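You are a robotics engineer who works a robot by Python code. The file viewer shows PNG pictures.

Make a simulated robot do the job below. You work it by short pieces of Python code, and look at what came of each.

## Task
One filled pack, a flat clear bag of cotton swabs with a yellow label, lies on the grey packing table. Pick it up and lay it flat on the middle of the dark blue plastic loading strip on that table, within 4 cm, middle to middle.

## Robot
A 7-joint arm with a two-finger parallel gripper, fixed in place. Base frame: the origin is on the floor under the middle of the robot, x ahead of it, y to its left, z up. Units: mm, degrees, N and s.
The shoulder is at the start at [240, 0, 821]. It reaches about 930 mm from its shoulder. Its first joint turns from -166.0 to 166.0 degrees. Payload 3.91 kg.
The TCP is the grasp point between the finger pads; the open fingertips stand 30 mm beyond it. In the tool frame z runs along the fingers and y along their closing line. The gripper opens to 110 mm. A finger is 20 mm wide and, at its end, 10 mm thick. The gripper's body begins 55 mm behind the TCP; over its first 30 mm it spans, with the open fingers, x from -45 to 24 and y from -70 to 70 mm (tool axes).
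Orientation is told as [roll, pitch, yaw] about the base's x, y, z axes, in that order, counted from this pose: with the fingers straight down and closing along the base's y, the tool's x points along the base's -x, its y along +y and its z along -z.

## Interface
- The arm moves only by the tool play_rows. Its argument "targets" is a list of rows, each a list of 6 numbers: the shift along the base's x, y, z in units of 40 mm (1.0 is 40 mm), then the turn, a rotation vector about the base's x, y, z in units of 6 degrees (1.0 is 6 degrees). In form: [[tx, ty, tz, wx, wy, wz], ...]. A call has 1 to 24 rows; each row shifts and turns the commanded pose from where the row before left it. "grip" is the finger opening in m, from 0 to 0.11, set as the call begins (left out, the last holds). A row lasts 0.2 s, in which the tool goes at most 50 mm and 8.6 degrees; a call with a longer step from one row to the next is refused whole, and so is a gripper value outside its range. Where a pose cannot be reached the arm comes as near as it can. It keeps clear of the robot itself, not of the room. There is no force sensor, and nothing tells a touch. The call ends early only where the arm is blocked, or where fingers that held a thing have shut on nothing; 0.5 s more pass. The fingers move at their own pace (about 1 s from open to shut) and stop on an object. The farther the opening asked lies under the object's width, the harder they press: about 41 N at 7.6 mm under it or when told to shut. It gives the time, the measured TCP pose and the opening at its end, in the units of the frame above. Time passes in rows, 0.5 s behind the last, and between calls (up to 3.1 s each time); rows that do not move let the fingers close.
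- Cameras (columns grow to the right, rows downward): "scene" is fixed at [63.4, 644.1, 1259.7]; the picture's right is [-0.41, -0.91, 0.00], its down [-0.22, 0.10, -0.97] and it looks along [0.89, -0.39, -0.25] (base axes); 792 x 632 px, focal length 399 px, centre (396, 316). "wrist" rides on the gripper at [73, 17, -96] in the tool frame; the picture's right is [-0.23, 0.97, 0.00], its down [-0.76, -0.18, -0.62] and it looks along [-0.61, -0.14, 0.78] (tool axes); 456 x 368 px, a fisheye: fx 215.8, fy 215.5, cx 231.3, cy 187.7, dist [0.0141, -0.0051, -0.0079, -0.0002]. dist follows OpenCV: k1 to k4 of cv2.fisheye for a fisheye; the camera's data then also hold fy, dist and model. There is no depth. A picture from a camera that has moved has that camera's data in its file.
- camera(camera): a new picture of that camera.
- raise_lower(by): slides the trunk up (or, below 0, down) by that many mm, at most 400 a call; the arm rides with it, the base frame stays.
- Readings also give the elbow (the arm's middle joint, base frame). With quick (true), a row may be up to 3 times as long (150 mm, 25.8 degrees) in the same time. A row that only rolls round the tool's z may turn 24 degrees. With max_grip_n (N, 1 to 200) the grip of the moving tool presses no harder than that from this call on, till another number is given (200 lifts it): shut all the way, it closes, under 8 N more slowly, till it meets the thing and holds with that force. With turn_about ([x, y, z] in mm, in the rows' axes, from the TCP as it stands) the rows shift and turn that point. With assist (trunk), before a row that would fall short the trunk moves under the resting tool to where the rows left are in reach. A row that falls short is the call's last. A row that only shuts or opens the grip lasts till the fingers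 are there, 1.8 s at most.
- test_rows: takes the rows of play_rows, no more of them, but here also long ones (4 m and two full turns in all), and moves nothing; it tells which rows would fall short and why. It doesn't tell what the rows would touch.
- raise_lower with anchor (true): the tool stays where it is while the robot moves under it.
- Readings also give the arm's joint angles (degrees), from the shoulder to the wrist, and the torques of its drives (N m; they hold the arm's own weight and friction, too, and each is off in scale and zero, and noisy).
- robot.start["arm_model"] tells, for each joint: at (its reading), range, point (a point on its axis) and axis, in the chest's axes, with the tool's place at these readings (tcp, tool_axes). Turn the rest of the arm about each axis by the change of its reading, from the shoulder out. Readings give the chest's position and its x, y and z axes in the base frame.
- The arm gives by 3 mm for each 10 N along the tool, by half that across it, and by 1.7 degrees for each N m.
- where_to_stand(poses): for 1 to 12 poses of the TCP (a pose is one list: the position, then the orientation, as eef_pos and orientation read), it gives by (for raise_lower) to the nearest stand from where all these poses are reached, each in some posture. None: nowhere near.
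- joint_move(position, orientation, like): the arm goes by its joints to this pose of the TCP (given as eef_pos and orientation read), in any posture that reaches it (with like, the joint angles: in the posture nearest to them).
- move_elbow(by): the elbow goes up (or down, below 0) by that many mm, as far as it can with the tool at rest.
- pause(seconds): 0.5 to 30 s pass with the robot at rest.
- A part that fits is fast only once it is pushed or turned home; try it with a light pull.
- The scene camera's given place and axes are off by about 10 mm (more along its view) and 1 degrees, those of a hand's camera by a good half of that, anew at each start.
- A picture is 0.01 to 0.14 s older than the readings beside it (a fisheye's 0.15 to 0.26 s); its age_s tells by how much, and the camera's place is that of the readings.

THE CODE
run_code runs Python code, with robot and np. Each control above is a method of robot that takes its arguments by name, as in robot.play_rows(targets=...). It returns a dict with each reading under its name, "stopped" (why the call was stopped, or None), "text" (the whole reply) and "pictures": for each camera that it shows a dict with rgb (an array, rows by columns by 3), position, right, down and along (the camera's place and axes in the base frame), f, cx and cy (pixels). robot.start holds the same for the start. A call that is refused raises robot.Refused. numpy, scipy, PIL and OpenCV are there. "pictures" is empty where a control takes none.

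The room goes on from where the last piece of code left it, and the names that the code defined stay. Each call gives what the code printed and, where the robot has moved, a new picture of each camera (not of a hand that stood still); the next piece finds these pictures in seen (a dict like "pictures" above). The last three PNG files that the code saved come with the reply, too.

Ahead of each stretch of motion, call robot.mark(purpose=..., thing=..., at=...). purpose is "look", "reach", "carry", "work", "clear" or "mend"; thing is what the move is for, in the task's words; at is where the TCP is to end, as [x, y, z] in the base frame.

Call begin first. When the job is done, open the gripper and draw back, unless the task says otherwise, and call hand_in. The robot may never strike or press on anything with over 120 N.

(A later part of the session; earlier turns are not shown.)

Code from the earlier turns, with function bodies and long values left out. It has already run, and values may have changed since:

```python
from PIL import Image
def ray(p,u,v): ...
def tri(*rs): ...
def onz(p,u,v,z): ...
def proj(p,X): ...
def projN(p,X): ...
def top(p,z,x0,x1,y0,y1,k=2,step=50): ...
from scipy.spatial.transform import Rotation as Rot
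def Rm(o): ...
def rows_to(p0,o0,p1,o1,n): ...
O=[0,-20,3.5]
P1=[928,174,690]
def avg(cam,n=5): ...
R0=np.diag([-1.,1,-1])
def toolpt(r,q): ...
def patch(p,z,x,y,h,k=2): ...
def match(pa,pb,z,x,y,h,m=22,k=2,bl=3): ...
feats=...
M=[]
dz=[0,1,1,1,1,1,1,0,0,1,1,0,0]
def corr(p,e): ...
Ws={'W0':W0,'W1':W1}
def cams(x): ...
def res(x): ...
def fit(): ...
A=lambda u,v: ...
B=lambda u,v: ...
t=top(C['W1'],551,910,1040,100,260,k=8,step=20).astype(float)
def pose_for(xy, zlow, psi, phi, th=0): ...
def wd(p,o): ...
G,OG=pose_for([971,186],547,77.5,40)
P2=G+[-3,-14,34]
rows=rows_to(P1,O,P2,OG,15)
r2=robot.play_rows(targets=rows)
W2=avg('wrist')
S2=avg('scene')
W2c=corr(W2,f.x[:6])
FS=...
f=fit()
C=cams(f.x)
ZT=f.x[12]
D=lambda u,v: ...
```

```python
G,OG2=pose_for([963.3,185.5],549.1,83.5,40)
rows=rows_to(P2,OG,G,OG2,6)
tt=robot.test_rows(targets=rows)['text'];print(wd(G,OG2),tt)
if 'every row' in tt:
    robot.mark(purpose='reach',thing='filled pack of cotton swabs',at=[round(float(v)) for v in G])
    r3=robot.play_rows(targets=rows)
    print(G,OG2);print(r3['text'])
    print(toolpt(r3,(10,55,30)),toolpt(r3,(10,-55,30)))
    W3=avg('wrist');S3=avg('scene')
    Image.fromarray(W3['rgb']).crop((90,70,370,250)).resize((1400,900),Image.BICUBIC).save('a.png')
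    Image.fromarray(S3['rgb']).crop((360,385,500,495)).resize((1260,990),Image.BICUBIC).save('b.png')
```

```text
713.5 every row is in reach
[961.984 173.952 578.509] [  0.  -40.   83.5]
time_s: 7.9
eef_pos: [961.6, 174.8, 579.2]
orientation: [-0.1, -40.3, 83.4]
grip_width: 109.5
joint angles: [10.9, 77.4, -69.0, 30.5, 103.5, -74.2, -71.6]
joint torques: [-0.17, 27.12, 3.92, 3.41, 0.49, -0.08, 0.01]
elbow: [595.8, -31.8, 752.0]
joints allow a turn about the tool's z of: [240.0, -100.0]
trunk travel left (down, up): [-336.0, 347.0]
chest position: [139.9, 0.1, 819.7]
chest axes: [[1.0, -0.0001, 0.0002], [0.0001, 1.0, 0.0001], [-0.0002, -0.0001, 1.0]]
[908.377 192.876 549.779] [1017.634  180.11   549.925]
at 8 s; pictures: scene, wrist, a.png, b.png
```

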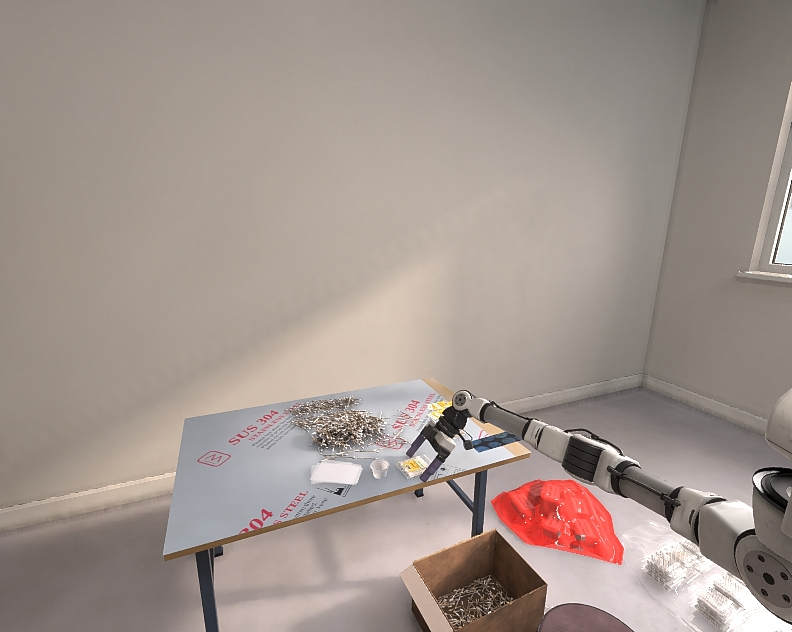

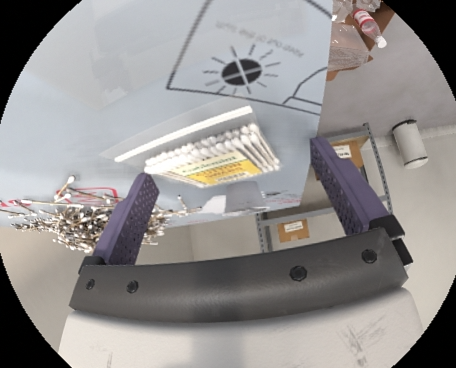

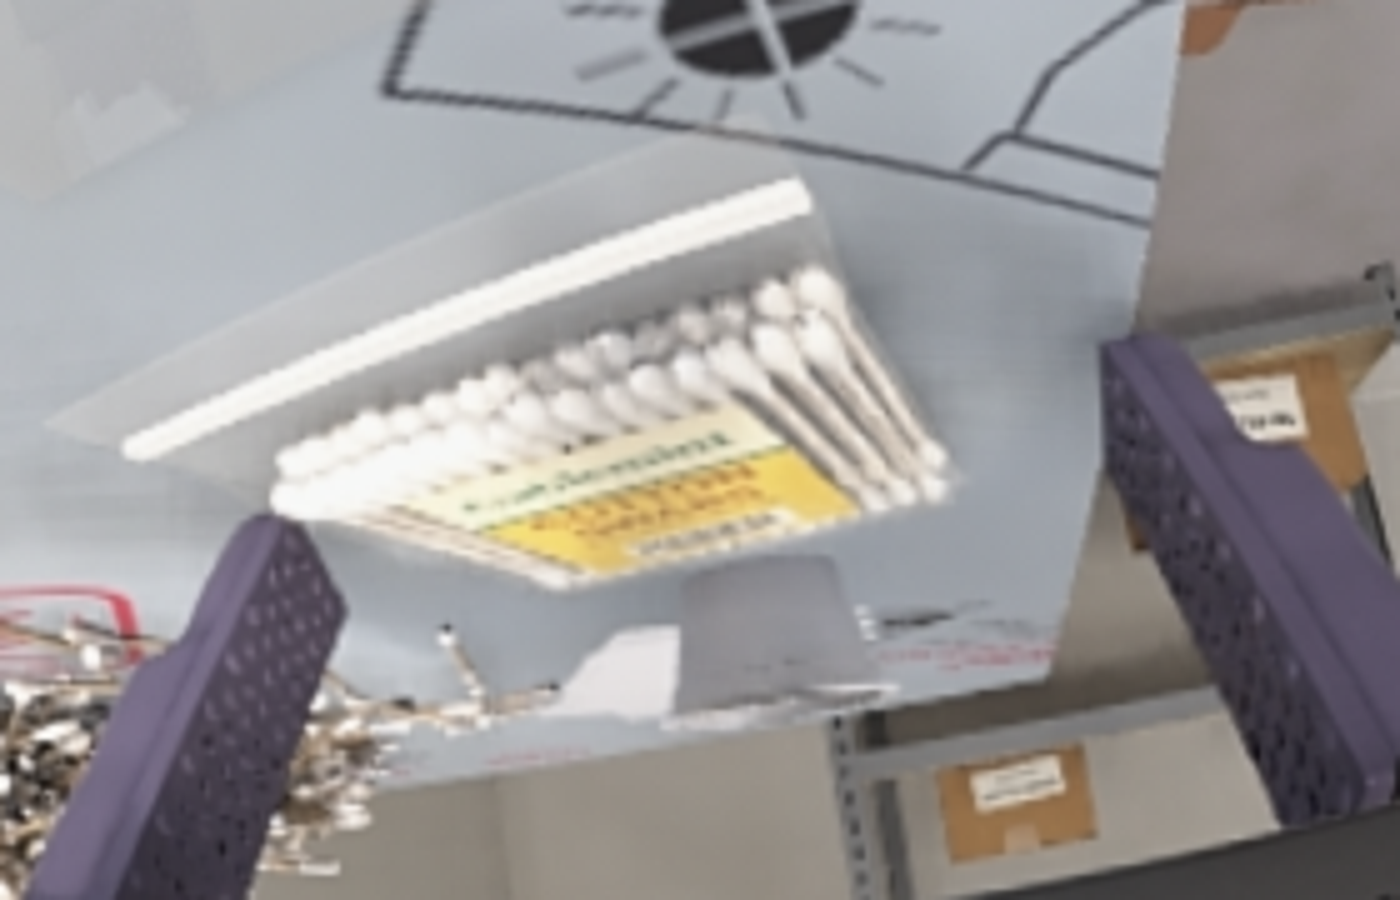

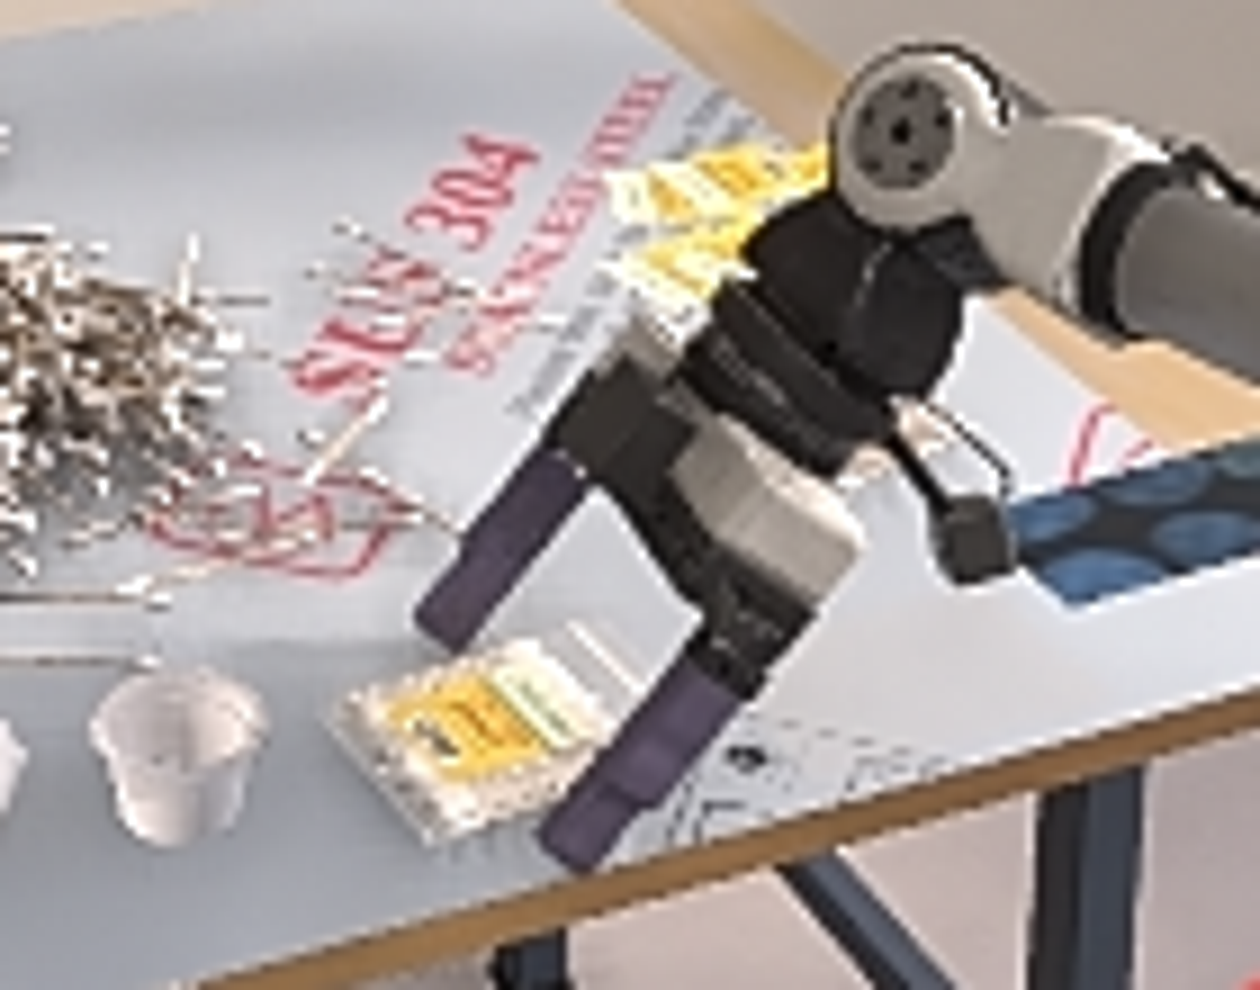

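```python
W3c=corr(W3,f.x[:6]);Ws['W3']=W3
for x,y,h in [(935.5,117,9),(959,111.5,7),(920,143,9)]:
    a,ca=match(C['W2'],W3c,ZT,x,y,h,m=8,k=4,bl=2)
    print((x,y),a-[x,y,ZT],round(float(ca),2))
    M.append({'W2':proj(C['W2'],[x,y,ZT]),'W3':proj(W3c,a)}); feats.append((x,y,h)); dz.append(0)
f=fit();C=cams(f.x);ZT=f.x[12];print(f.x[31:37])
n=13+6*len(Ws);print(f.x[n:].reshape(-1,2)[:7])
Image.fromarray(np.vstack([top(C[k],ZT+1,930,1070,-260,0,k=3,step=20) for k in('W1','W0','S')])).save('c.png')
```

```text
(935.5, 117) [-0.618 -0.199  0.   ] 0.99
(959, 111.5) [-1.248 -0.306  0.   ] 0.98
(920, 143) [-0.239 -0.443  0.   ] 0.92
wrist [ 1.691 -6.025 -0.081 -0.121  0.002  0.193] scene [-7.677  2.41  -2.756  0.098 -0.362 -0.766] z 547.6831702947127 +- 0.5073177040077337 rms 0.5152443227434883
[-0.282  0.353 -0.223 -0.008 -0.    -0.019]
[[ 935.219  117.492]
 [ 964.941  -27.786]
 [1026.266  -26.908]
 [ 967.487 -119.972]
 [1029.795 -120.523]
 [ 969.407 -180.022]
 [1031.411 -181.503]]
at 8 s; pictures: c.png
```

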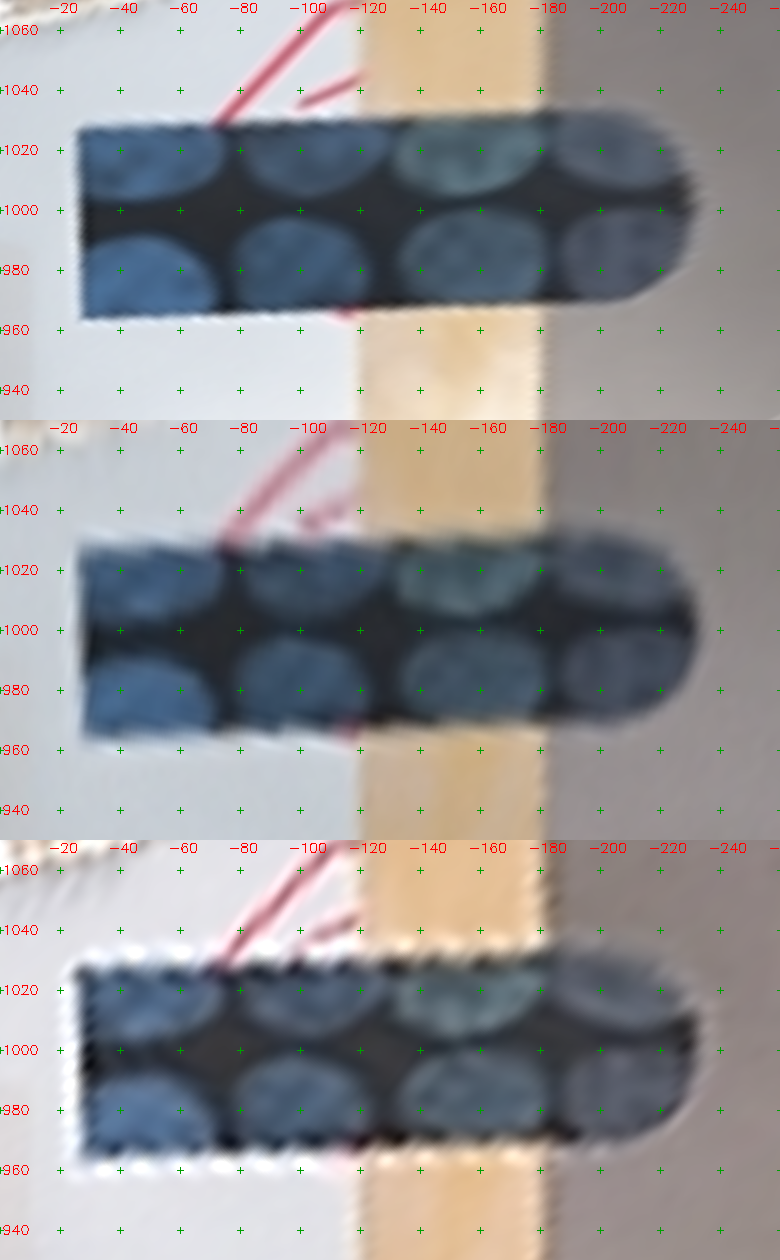

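```python
robot.mark(purpose='reach',thing='filled pack of cotton swabs',at=[round(float(v)) for v in G])
r4=robot.play_rows(targets=[[0,0,0,0,0,0]],grip=0.0,max_grip_n=15)
print(r4['text'])
W4=avg('wrist');S4=avg('scene')
Image.fromarray(W4['rgb']).crop((90,70,370,250)).resize((1400,900),Image.BICUBIC).save('a.png')
Image.fromarray(S4['rgb']).crop((360,385,500,495)).resize((1260,990),Image.BICUBIC).save('b.png')
Image.fromarray(np.hstack([top(corr(w,f.x[:6]),553.5,900,1040,100,260,k=4.5,step=20) for w in (W3,W4)])).save('c.png')
```

```text
time_s: 13.4
eef_pos: [961.7, 175.1, 579.2]
orientation: [0.0, -40.2, 83.2]
grip_width: 34.7
joint angles: [10.8, 77.3, -68.7, 30.5, 103.1, -74.2, -71.4]
joint torques: [0.98, 26.04, 3.51, 3.09, 0.15, 0.03, 0.12]
elbow: [595.8, -31.8, 752.0]
joints allow a turn about the tool's z of: [240.0, -100.0]
trunk travel left (down, up): [-336.0, 347.0]
chest position: [139.9, 0.2, 819.7]
chest axes: [[1.0, 0.0, 0.0003], [0.0, 1.0, 0.0001], [-0.0003, -0.0001, 1.0]]
at 14 s; pictures: scene, wrist, a.png, b.png, c.png
```

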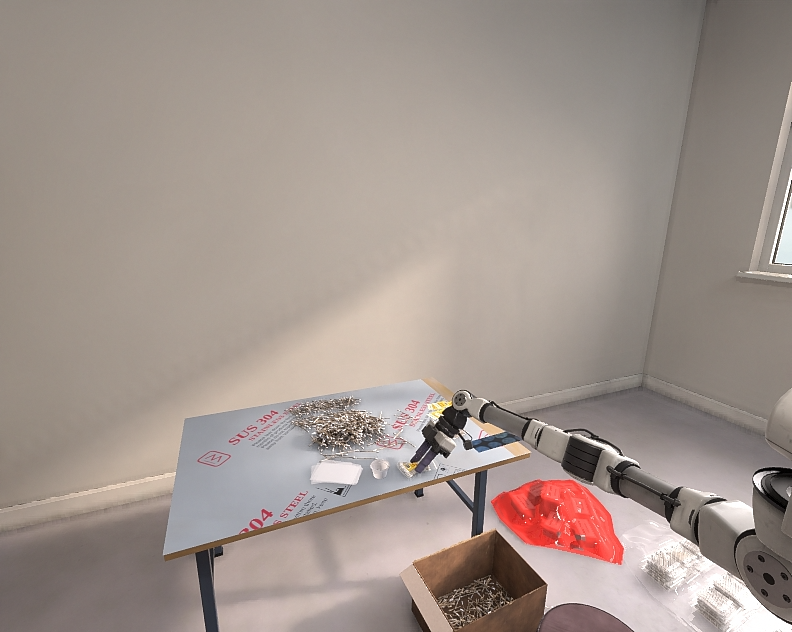

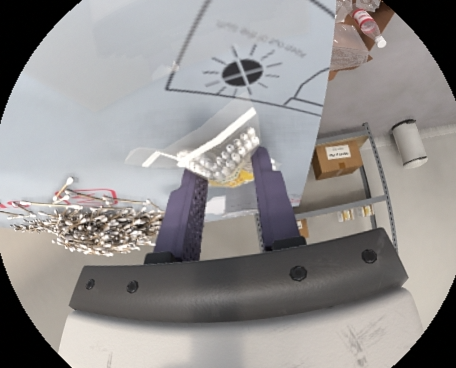

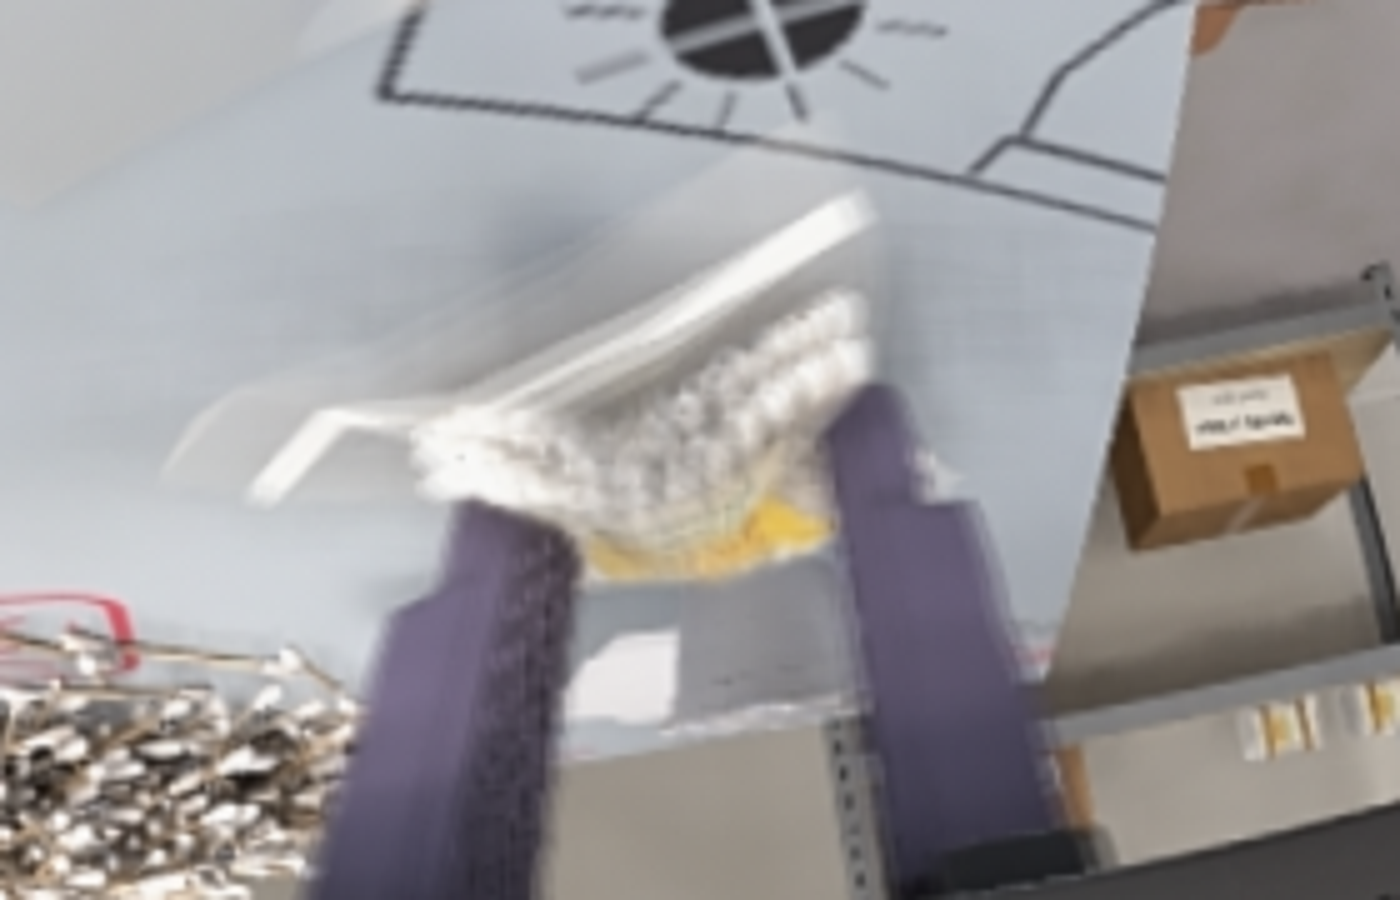

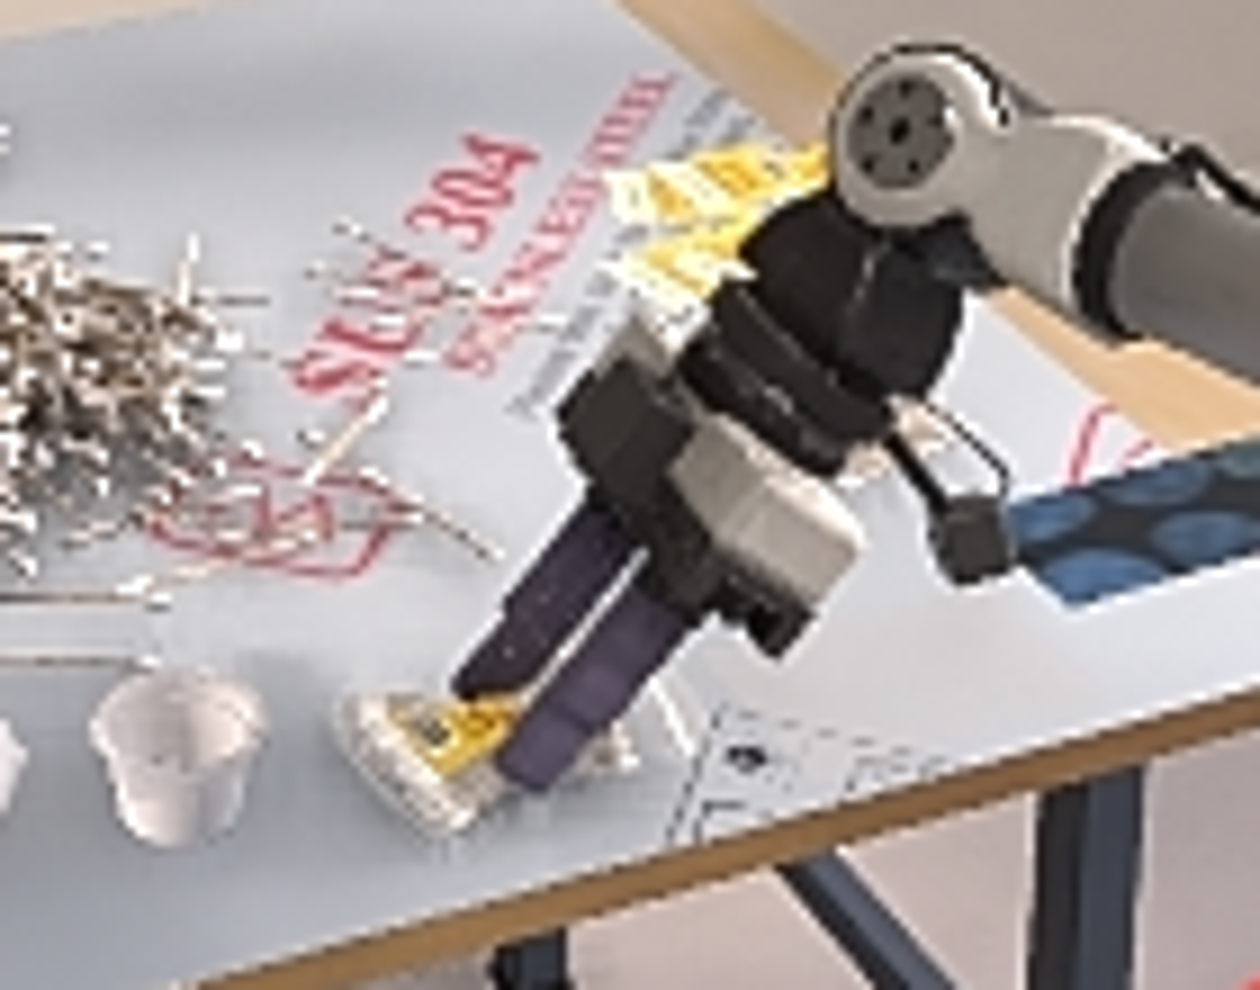

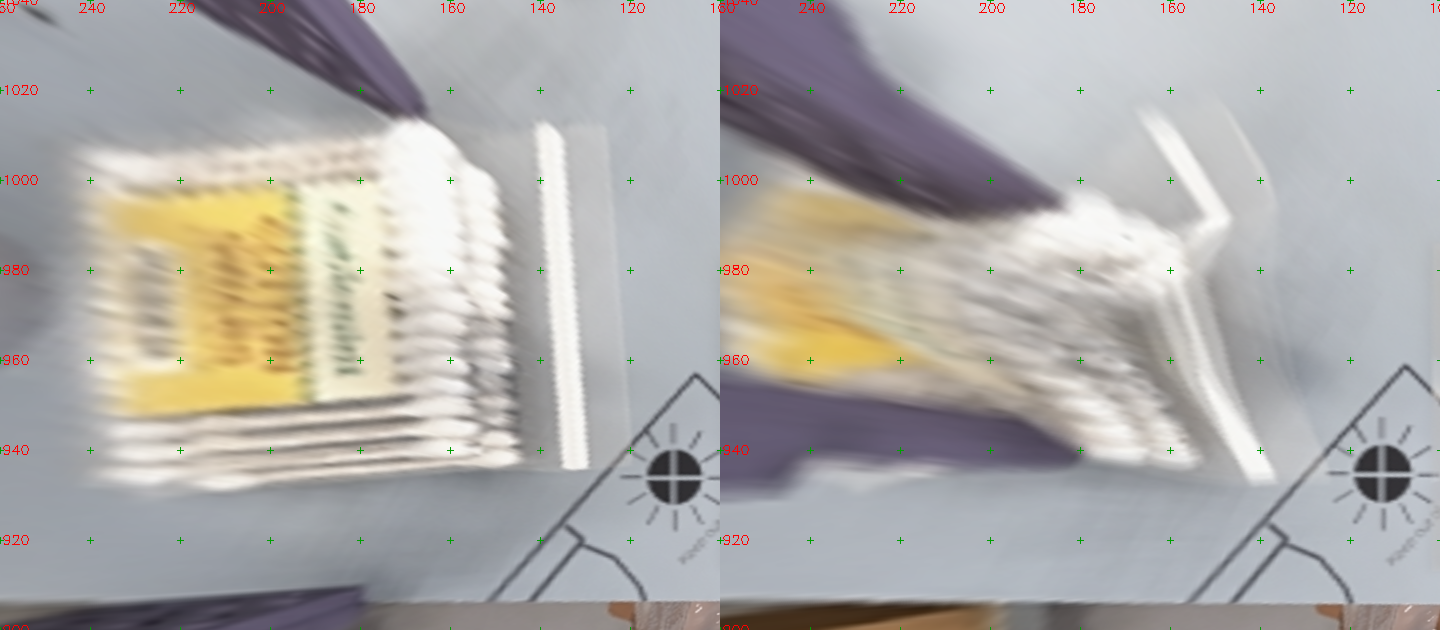

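```python
c1=robot.camera(camera='wrist');print(c1['text'])
c2=robot.camera(camera='scene');print(c2['text'])
Image.fromarray(c1['pictures']['wrist']['rgb']).crop((110,85,320,225)).resize((1470,980),Image.BICUBIC).save('a.png')
Image.fromarray(c2['pictures']['scene']['rgb']).crop((385,435,455,490)).resize((1260,990),Image.BICUBIC).save('b.png')
```

```text
taken
taken
at 14 s; pictures: a.png, b.png
```

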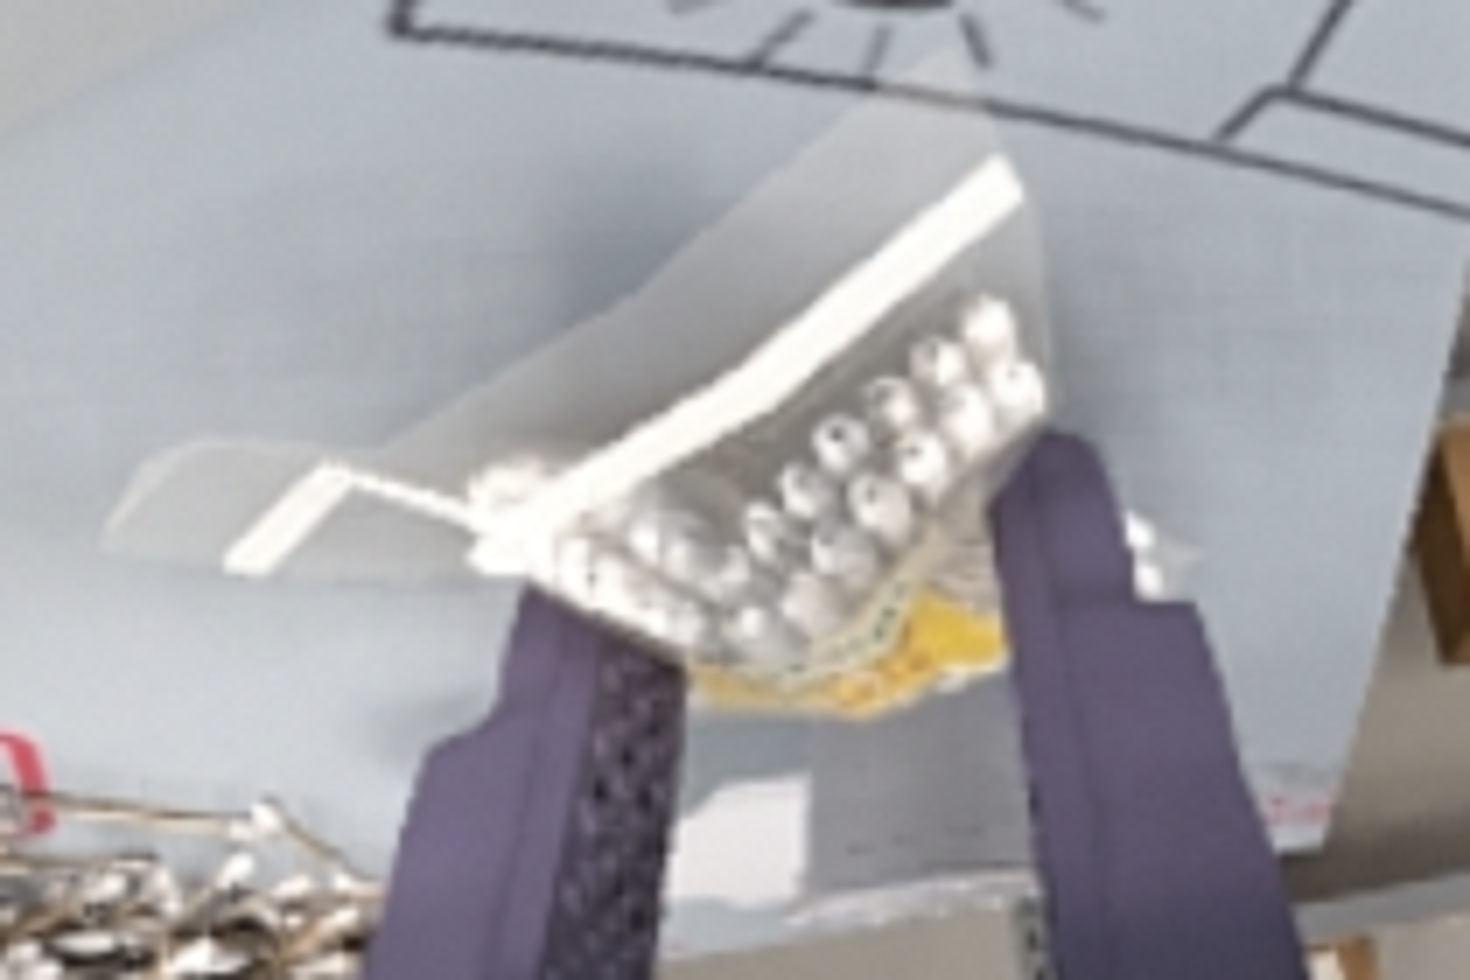

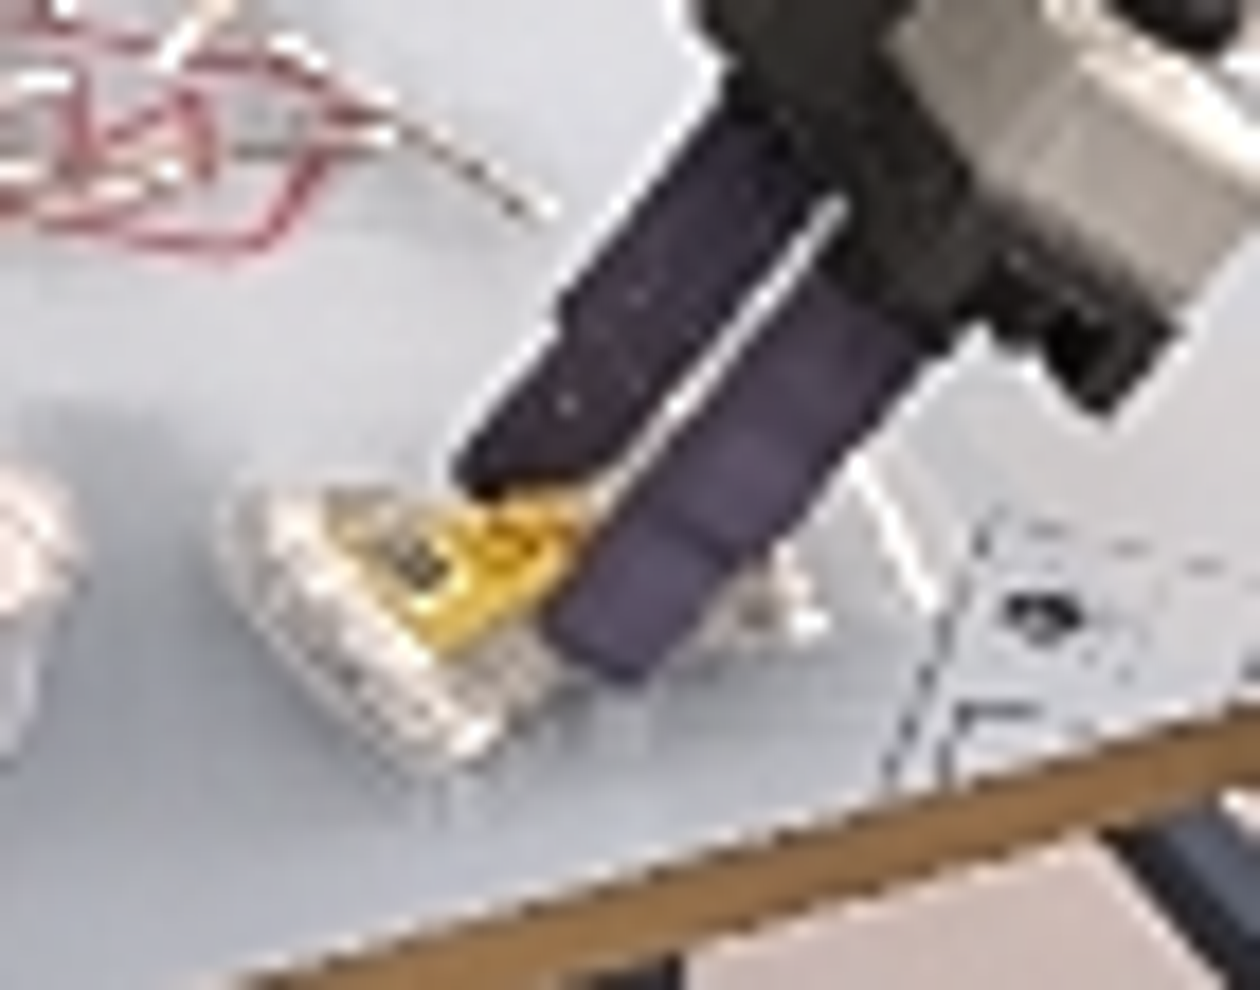

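```python
P5=G+[-2,-8,55]
robot.mark(purpose='carry',thing='filled pack of cotton swabs',at=[987,-129,581])
r5=robot.play_rows(targets=rows_to(G,OG2,P5,OG2,5))
print(r5['text'])
W5=avg('wrist',1);S5=avg('scene',1)
Image.fromarray(W5['rgb']).crop((110,65,320,225)).resize((1260,960),Image.BICUBIC).save('a.png')
Image.fromarray(S5['rgb']).crop((375,415,465,490)).resize((1260,1050),Image.BICUBIC).save('b.png')
```

```text
time_s: 15.8
eef_pos: [961.1, 167.1, 632.3]
orientation: [0.0, -40.1, 83.5]
grip_width: 18.3
joint angles: [13.7, 81.1, -70.1, 35.4, 105.0, -77.0, -67.3]
joint torques: [0.79, 29.07, 5.21, 2.73, 0.47, 0.11, 0.13]
elbow: [593.5, -52.0, 780.6]
joints allow a turn about the tool's z of: [240.0, -100.0]
trunk travel left (down, up): [-336.0, 347.0]
chest position: [140.4, 0.4, 820.3]
chest axes: [[1.0, 0.0, 0.0], [0.0, 1.0, 0.0], [0.0, 0.0, 1.0]]
at 16 s; pictures: scene, wrist, a.png, b.png
```

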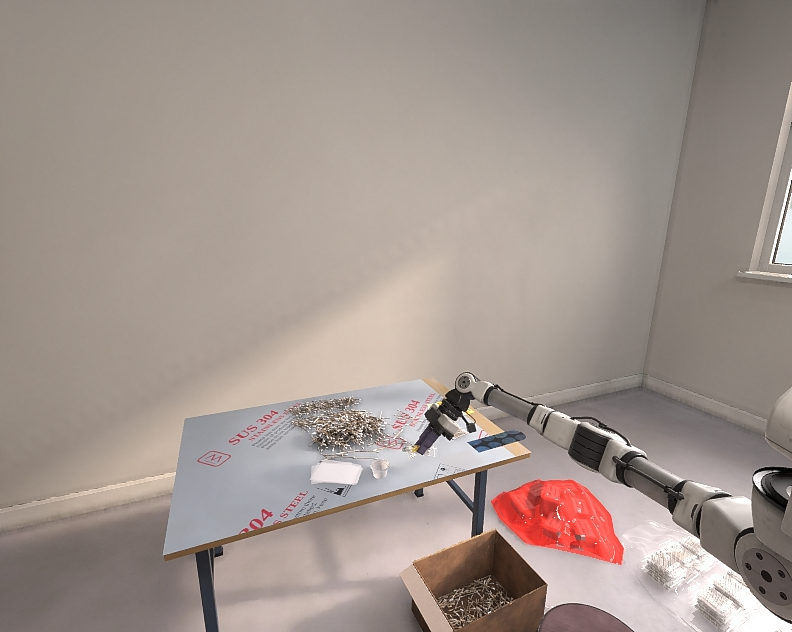

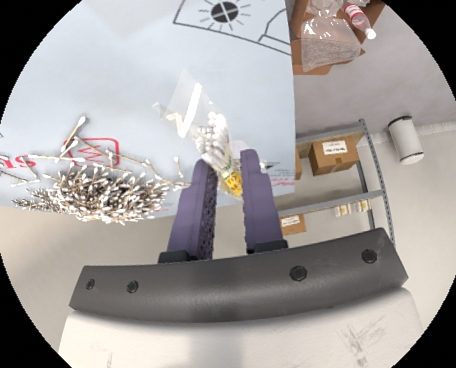

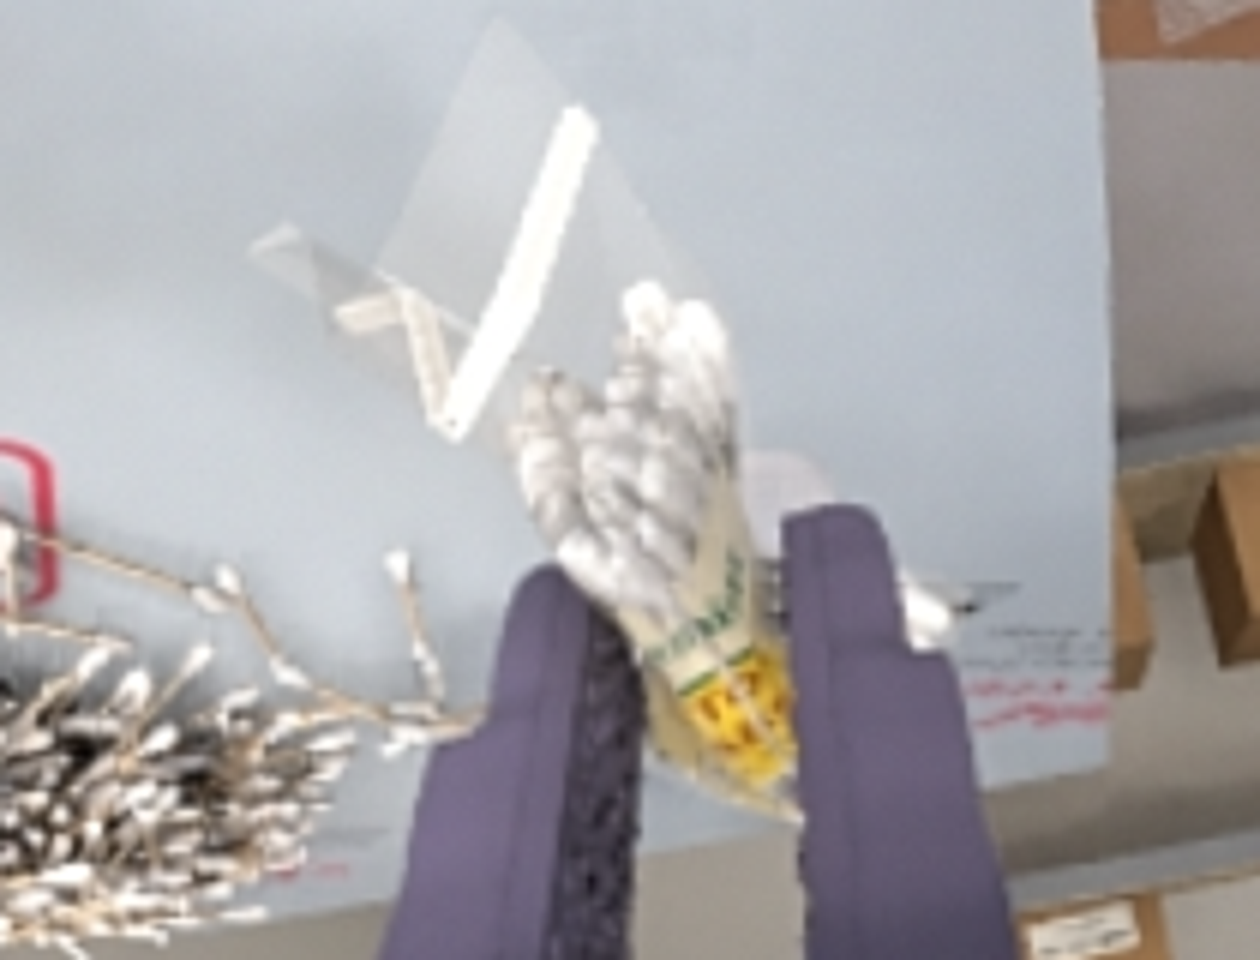

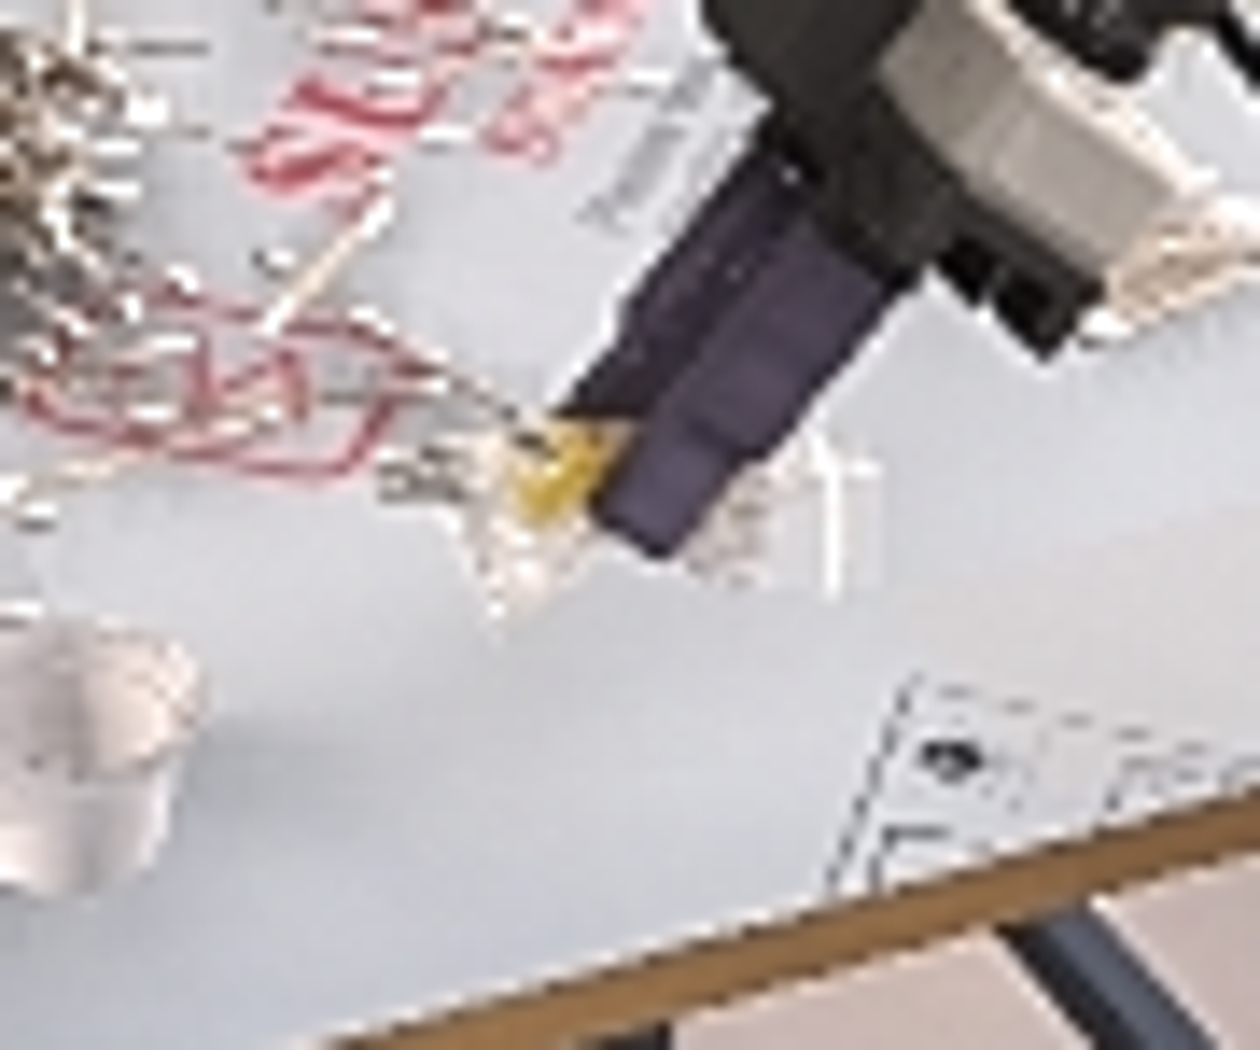

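```python
PL,OL=pose_for([998,-129],551,1.7,40)
P6=PL+[0,0,42]
rows=rows_to(P5,OG2,P6,OL,16)
tt=robot.test_rows(targets=rows+rows_to(P6,OL,PL,OL,2));print(PL,tt['text'],np.abs(np.array(rows)).max(0))
W5b=avg('wrist',1);S5b=avg('scene',1)
Image.fromarray(W5b['rgb']).crop((110,65,320,225)).resize((1260,960),Image.BICUBIC).save('a.png')
Image.fromarray(S5b['rgb']).crop((375,415,465,490)).resize((1260,1050),Image.BICUBIC).save('b.png')
```

```text
[ 986.382 -129.345  580.409] every row is in reach [0.062 0.688 0.026 0.    0.    1.271]
at 17 s; pictures: scene, wrist, a.png, b.png
```

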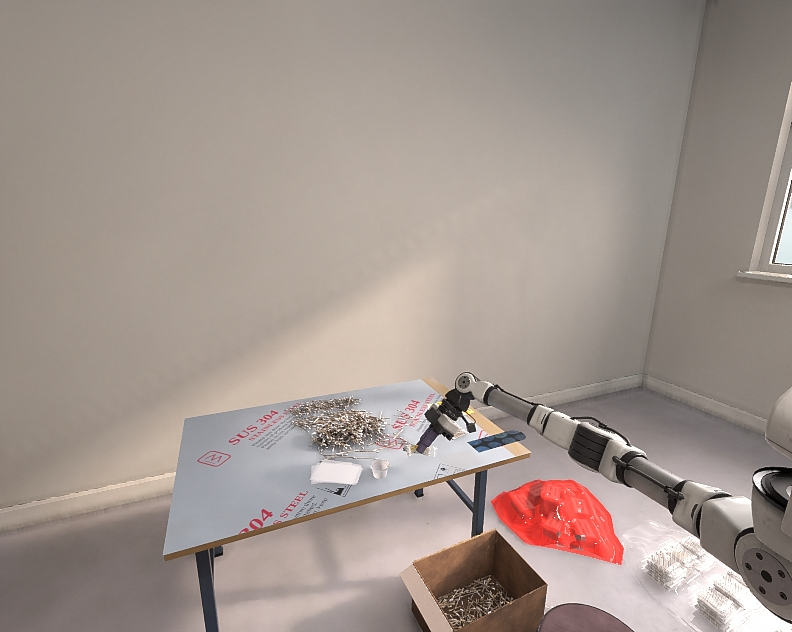

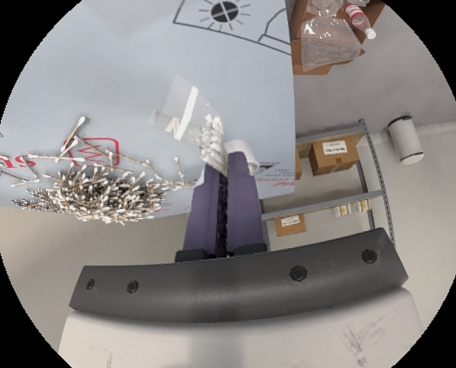

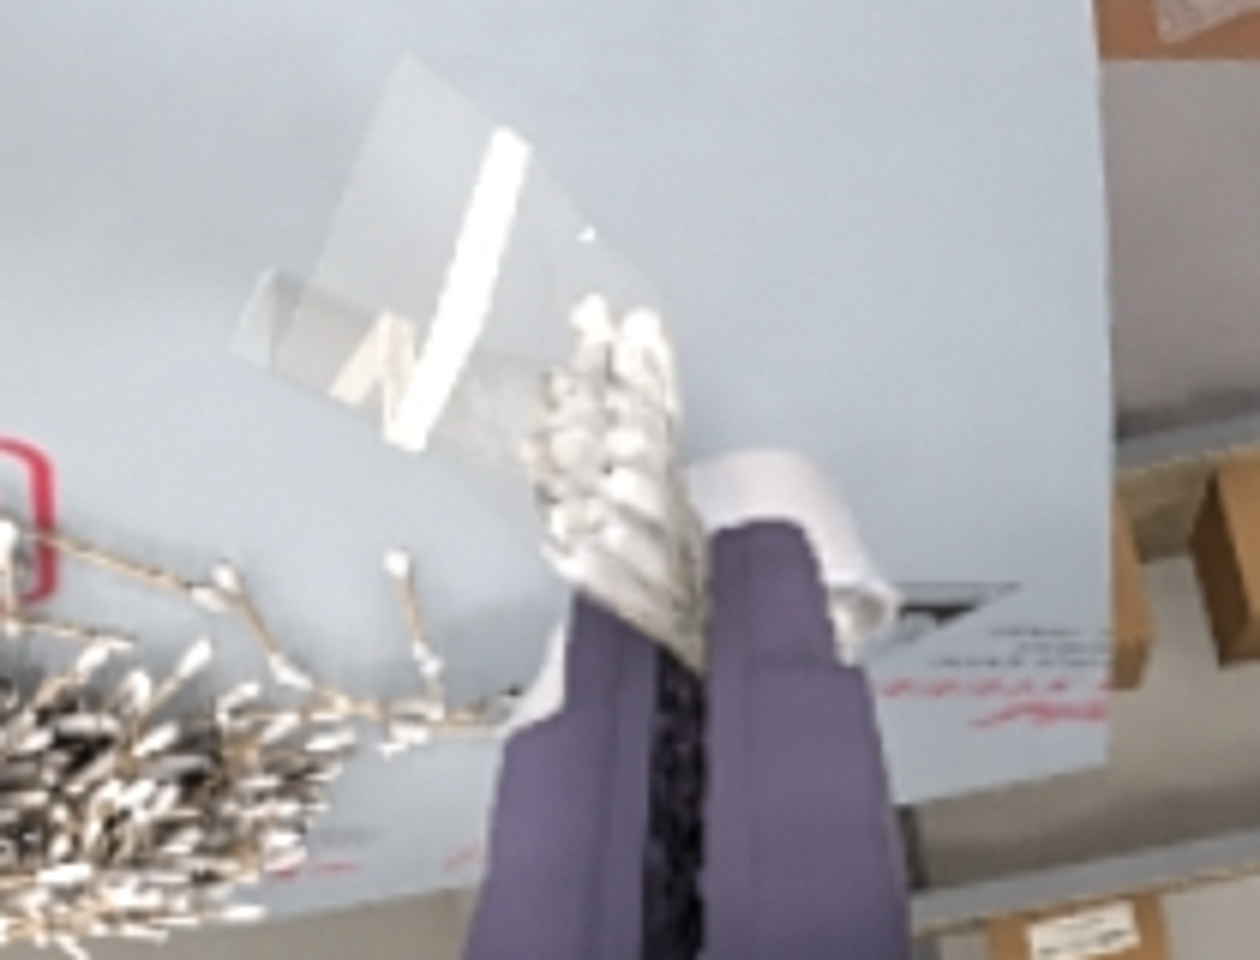

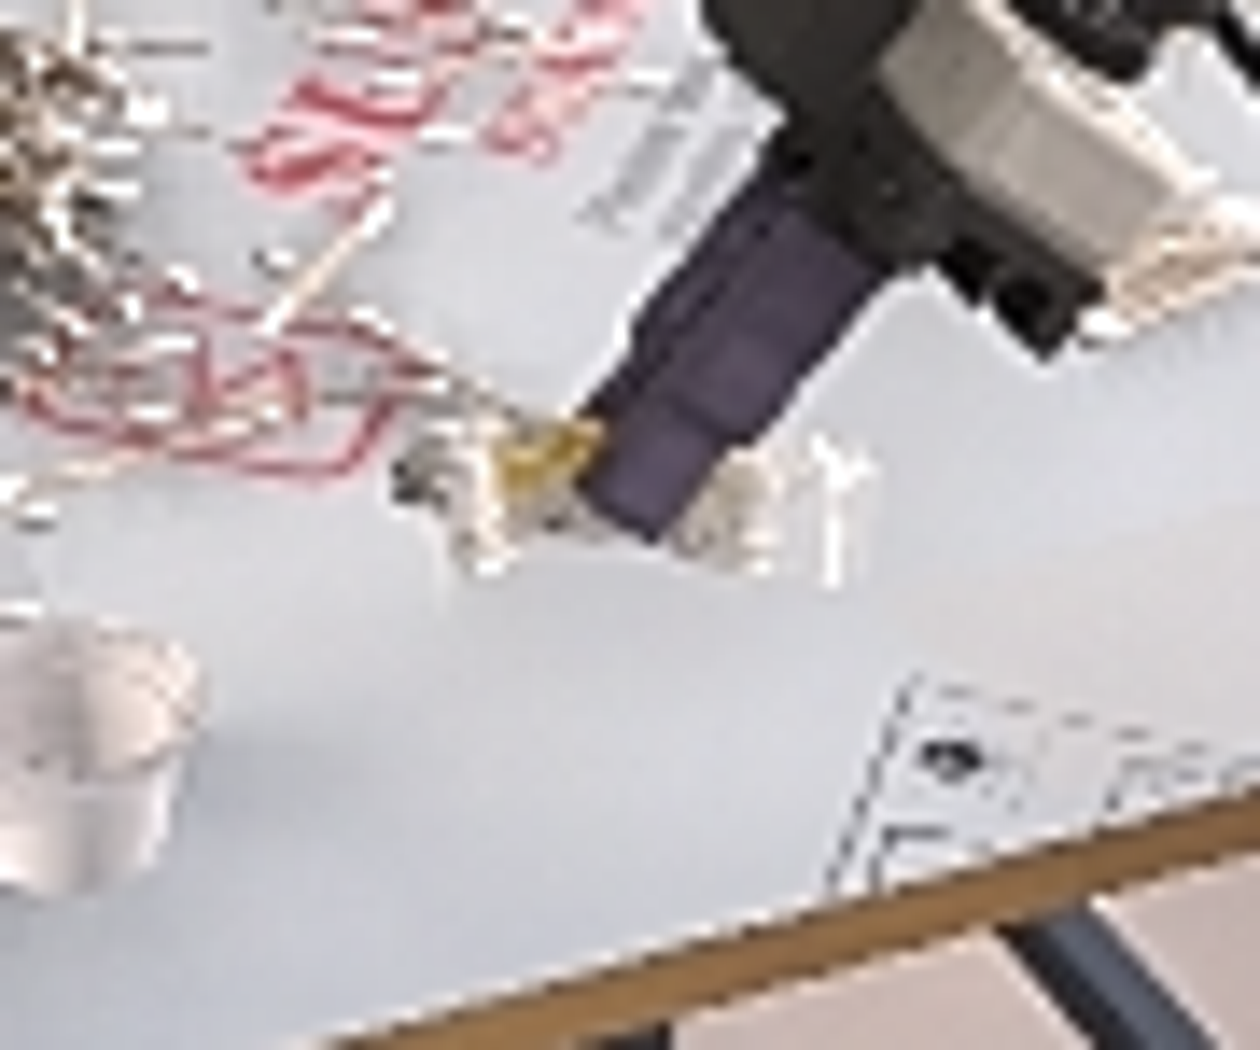

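```python
robot.mark(purpose='carry',thing='filled pack of cotton swabs',at=[round(float(v)) for v in PL])
r6=robot.play_rows(targets=rows)
print(P6);print(r6['text'])
W6=avg('wrist',1);S6=avg('scene',1)
Image.fromarray(W6['rgb']).crop((70,30,380,240)).resize((1550,1050),Image.BICUBIC).save('a.png')
Image.fromarray(S6['rgb']).crop((455,385,555,465)).resize((1300,1040),Image.BICUBIC).save('b.png')
Image.fromarray(top(corr(W6,f.x[:6]),ZT+1,890,1110,-260,0,k=4,step=20)).save('c.png')
```

```text
[ 986.382 -129.345  622.409]
time_s: 20.6
eef_pos: [985.9, -129.4, 622.1]
orientation: [0.0, -40.0, 1.5]
grip_width: 3.3
joint angles: [47.0, 82.4, -85.7, 69.7, 65.2, -54.3, 25.8]
joint torques: [0.07, 24.6, 8.45, 0.96, -0.2, 0.55, 0.05]
elbow: [507.7, -235.9, 778.6]
joints allow a turn about the tool's z of: [230.0, -200.0]
trunk travel left (down, up): [-336.0, 347.0]
chest position: [140.4, 0.4, 820.1]
chest axes: [[1.0, 0.0, -0.0001], [0.0, 1.0, 0.0], [0.0001, 0.0, 1.0]]
at 21 s; pictures: scene, wrist, a.png, b.png, c.png
```

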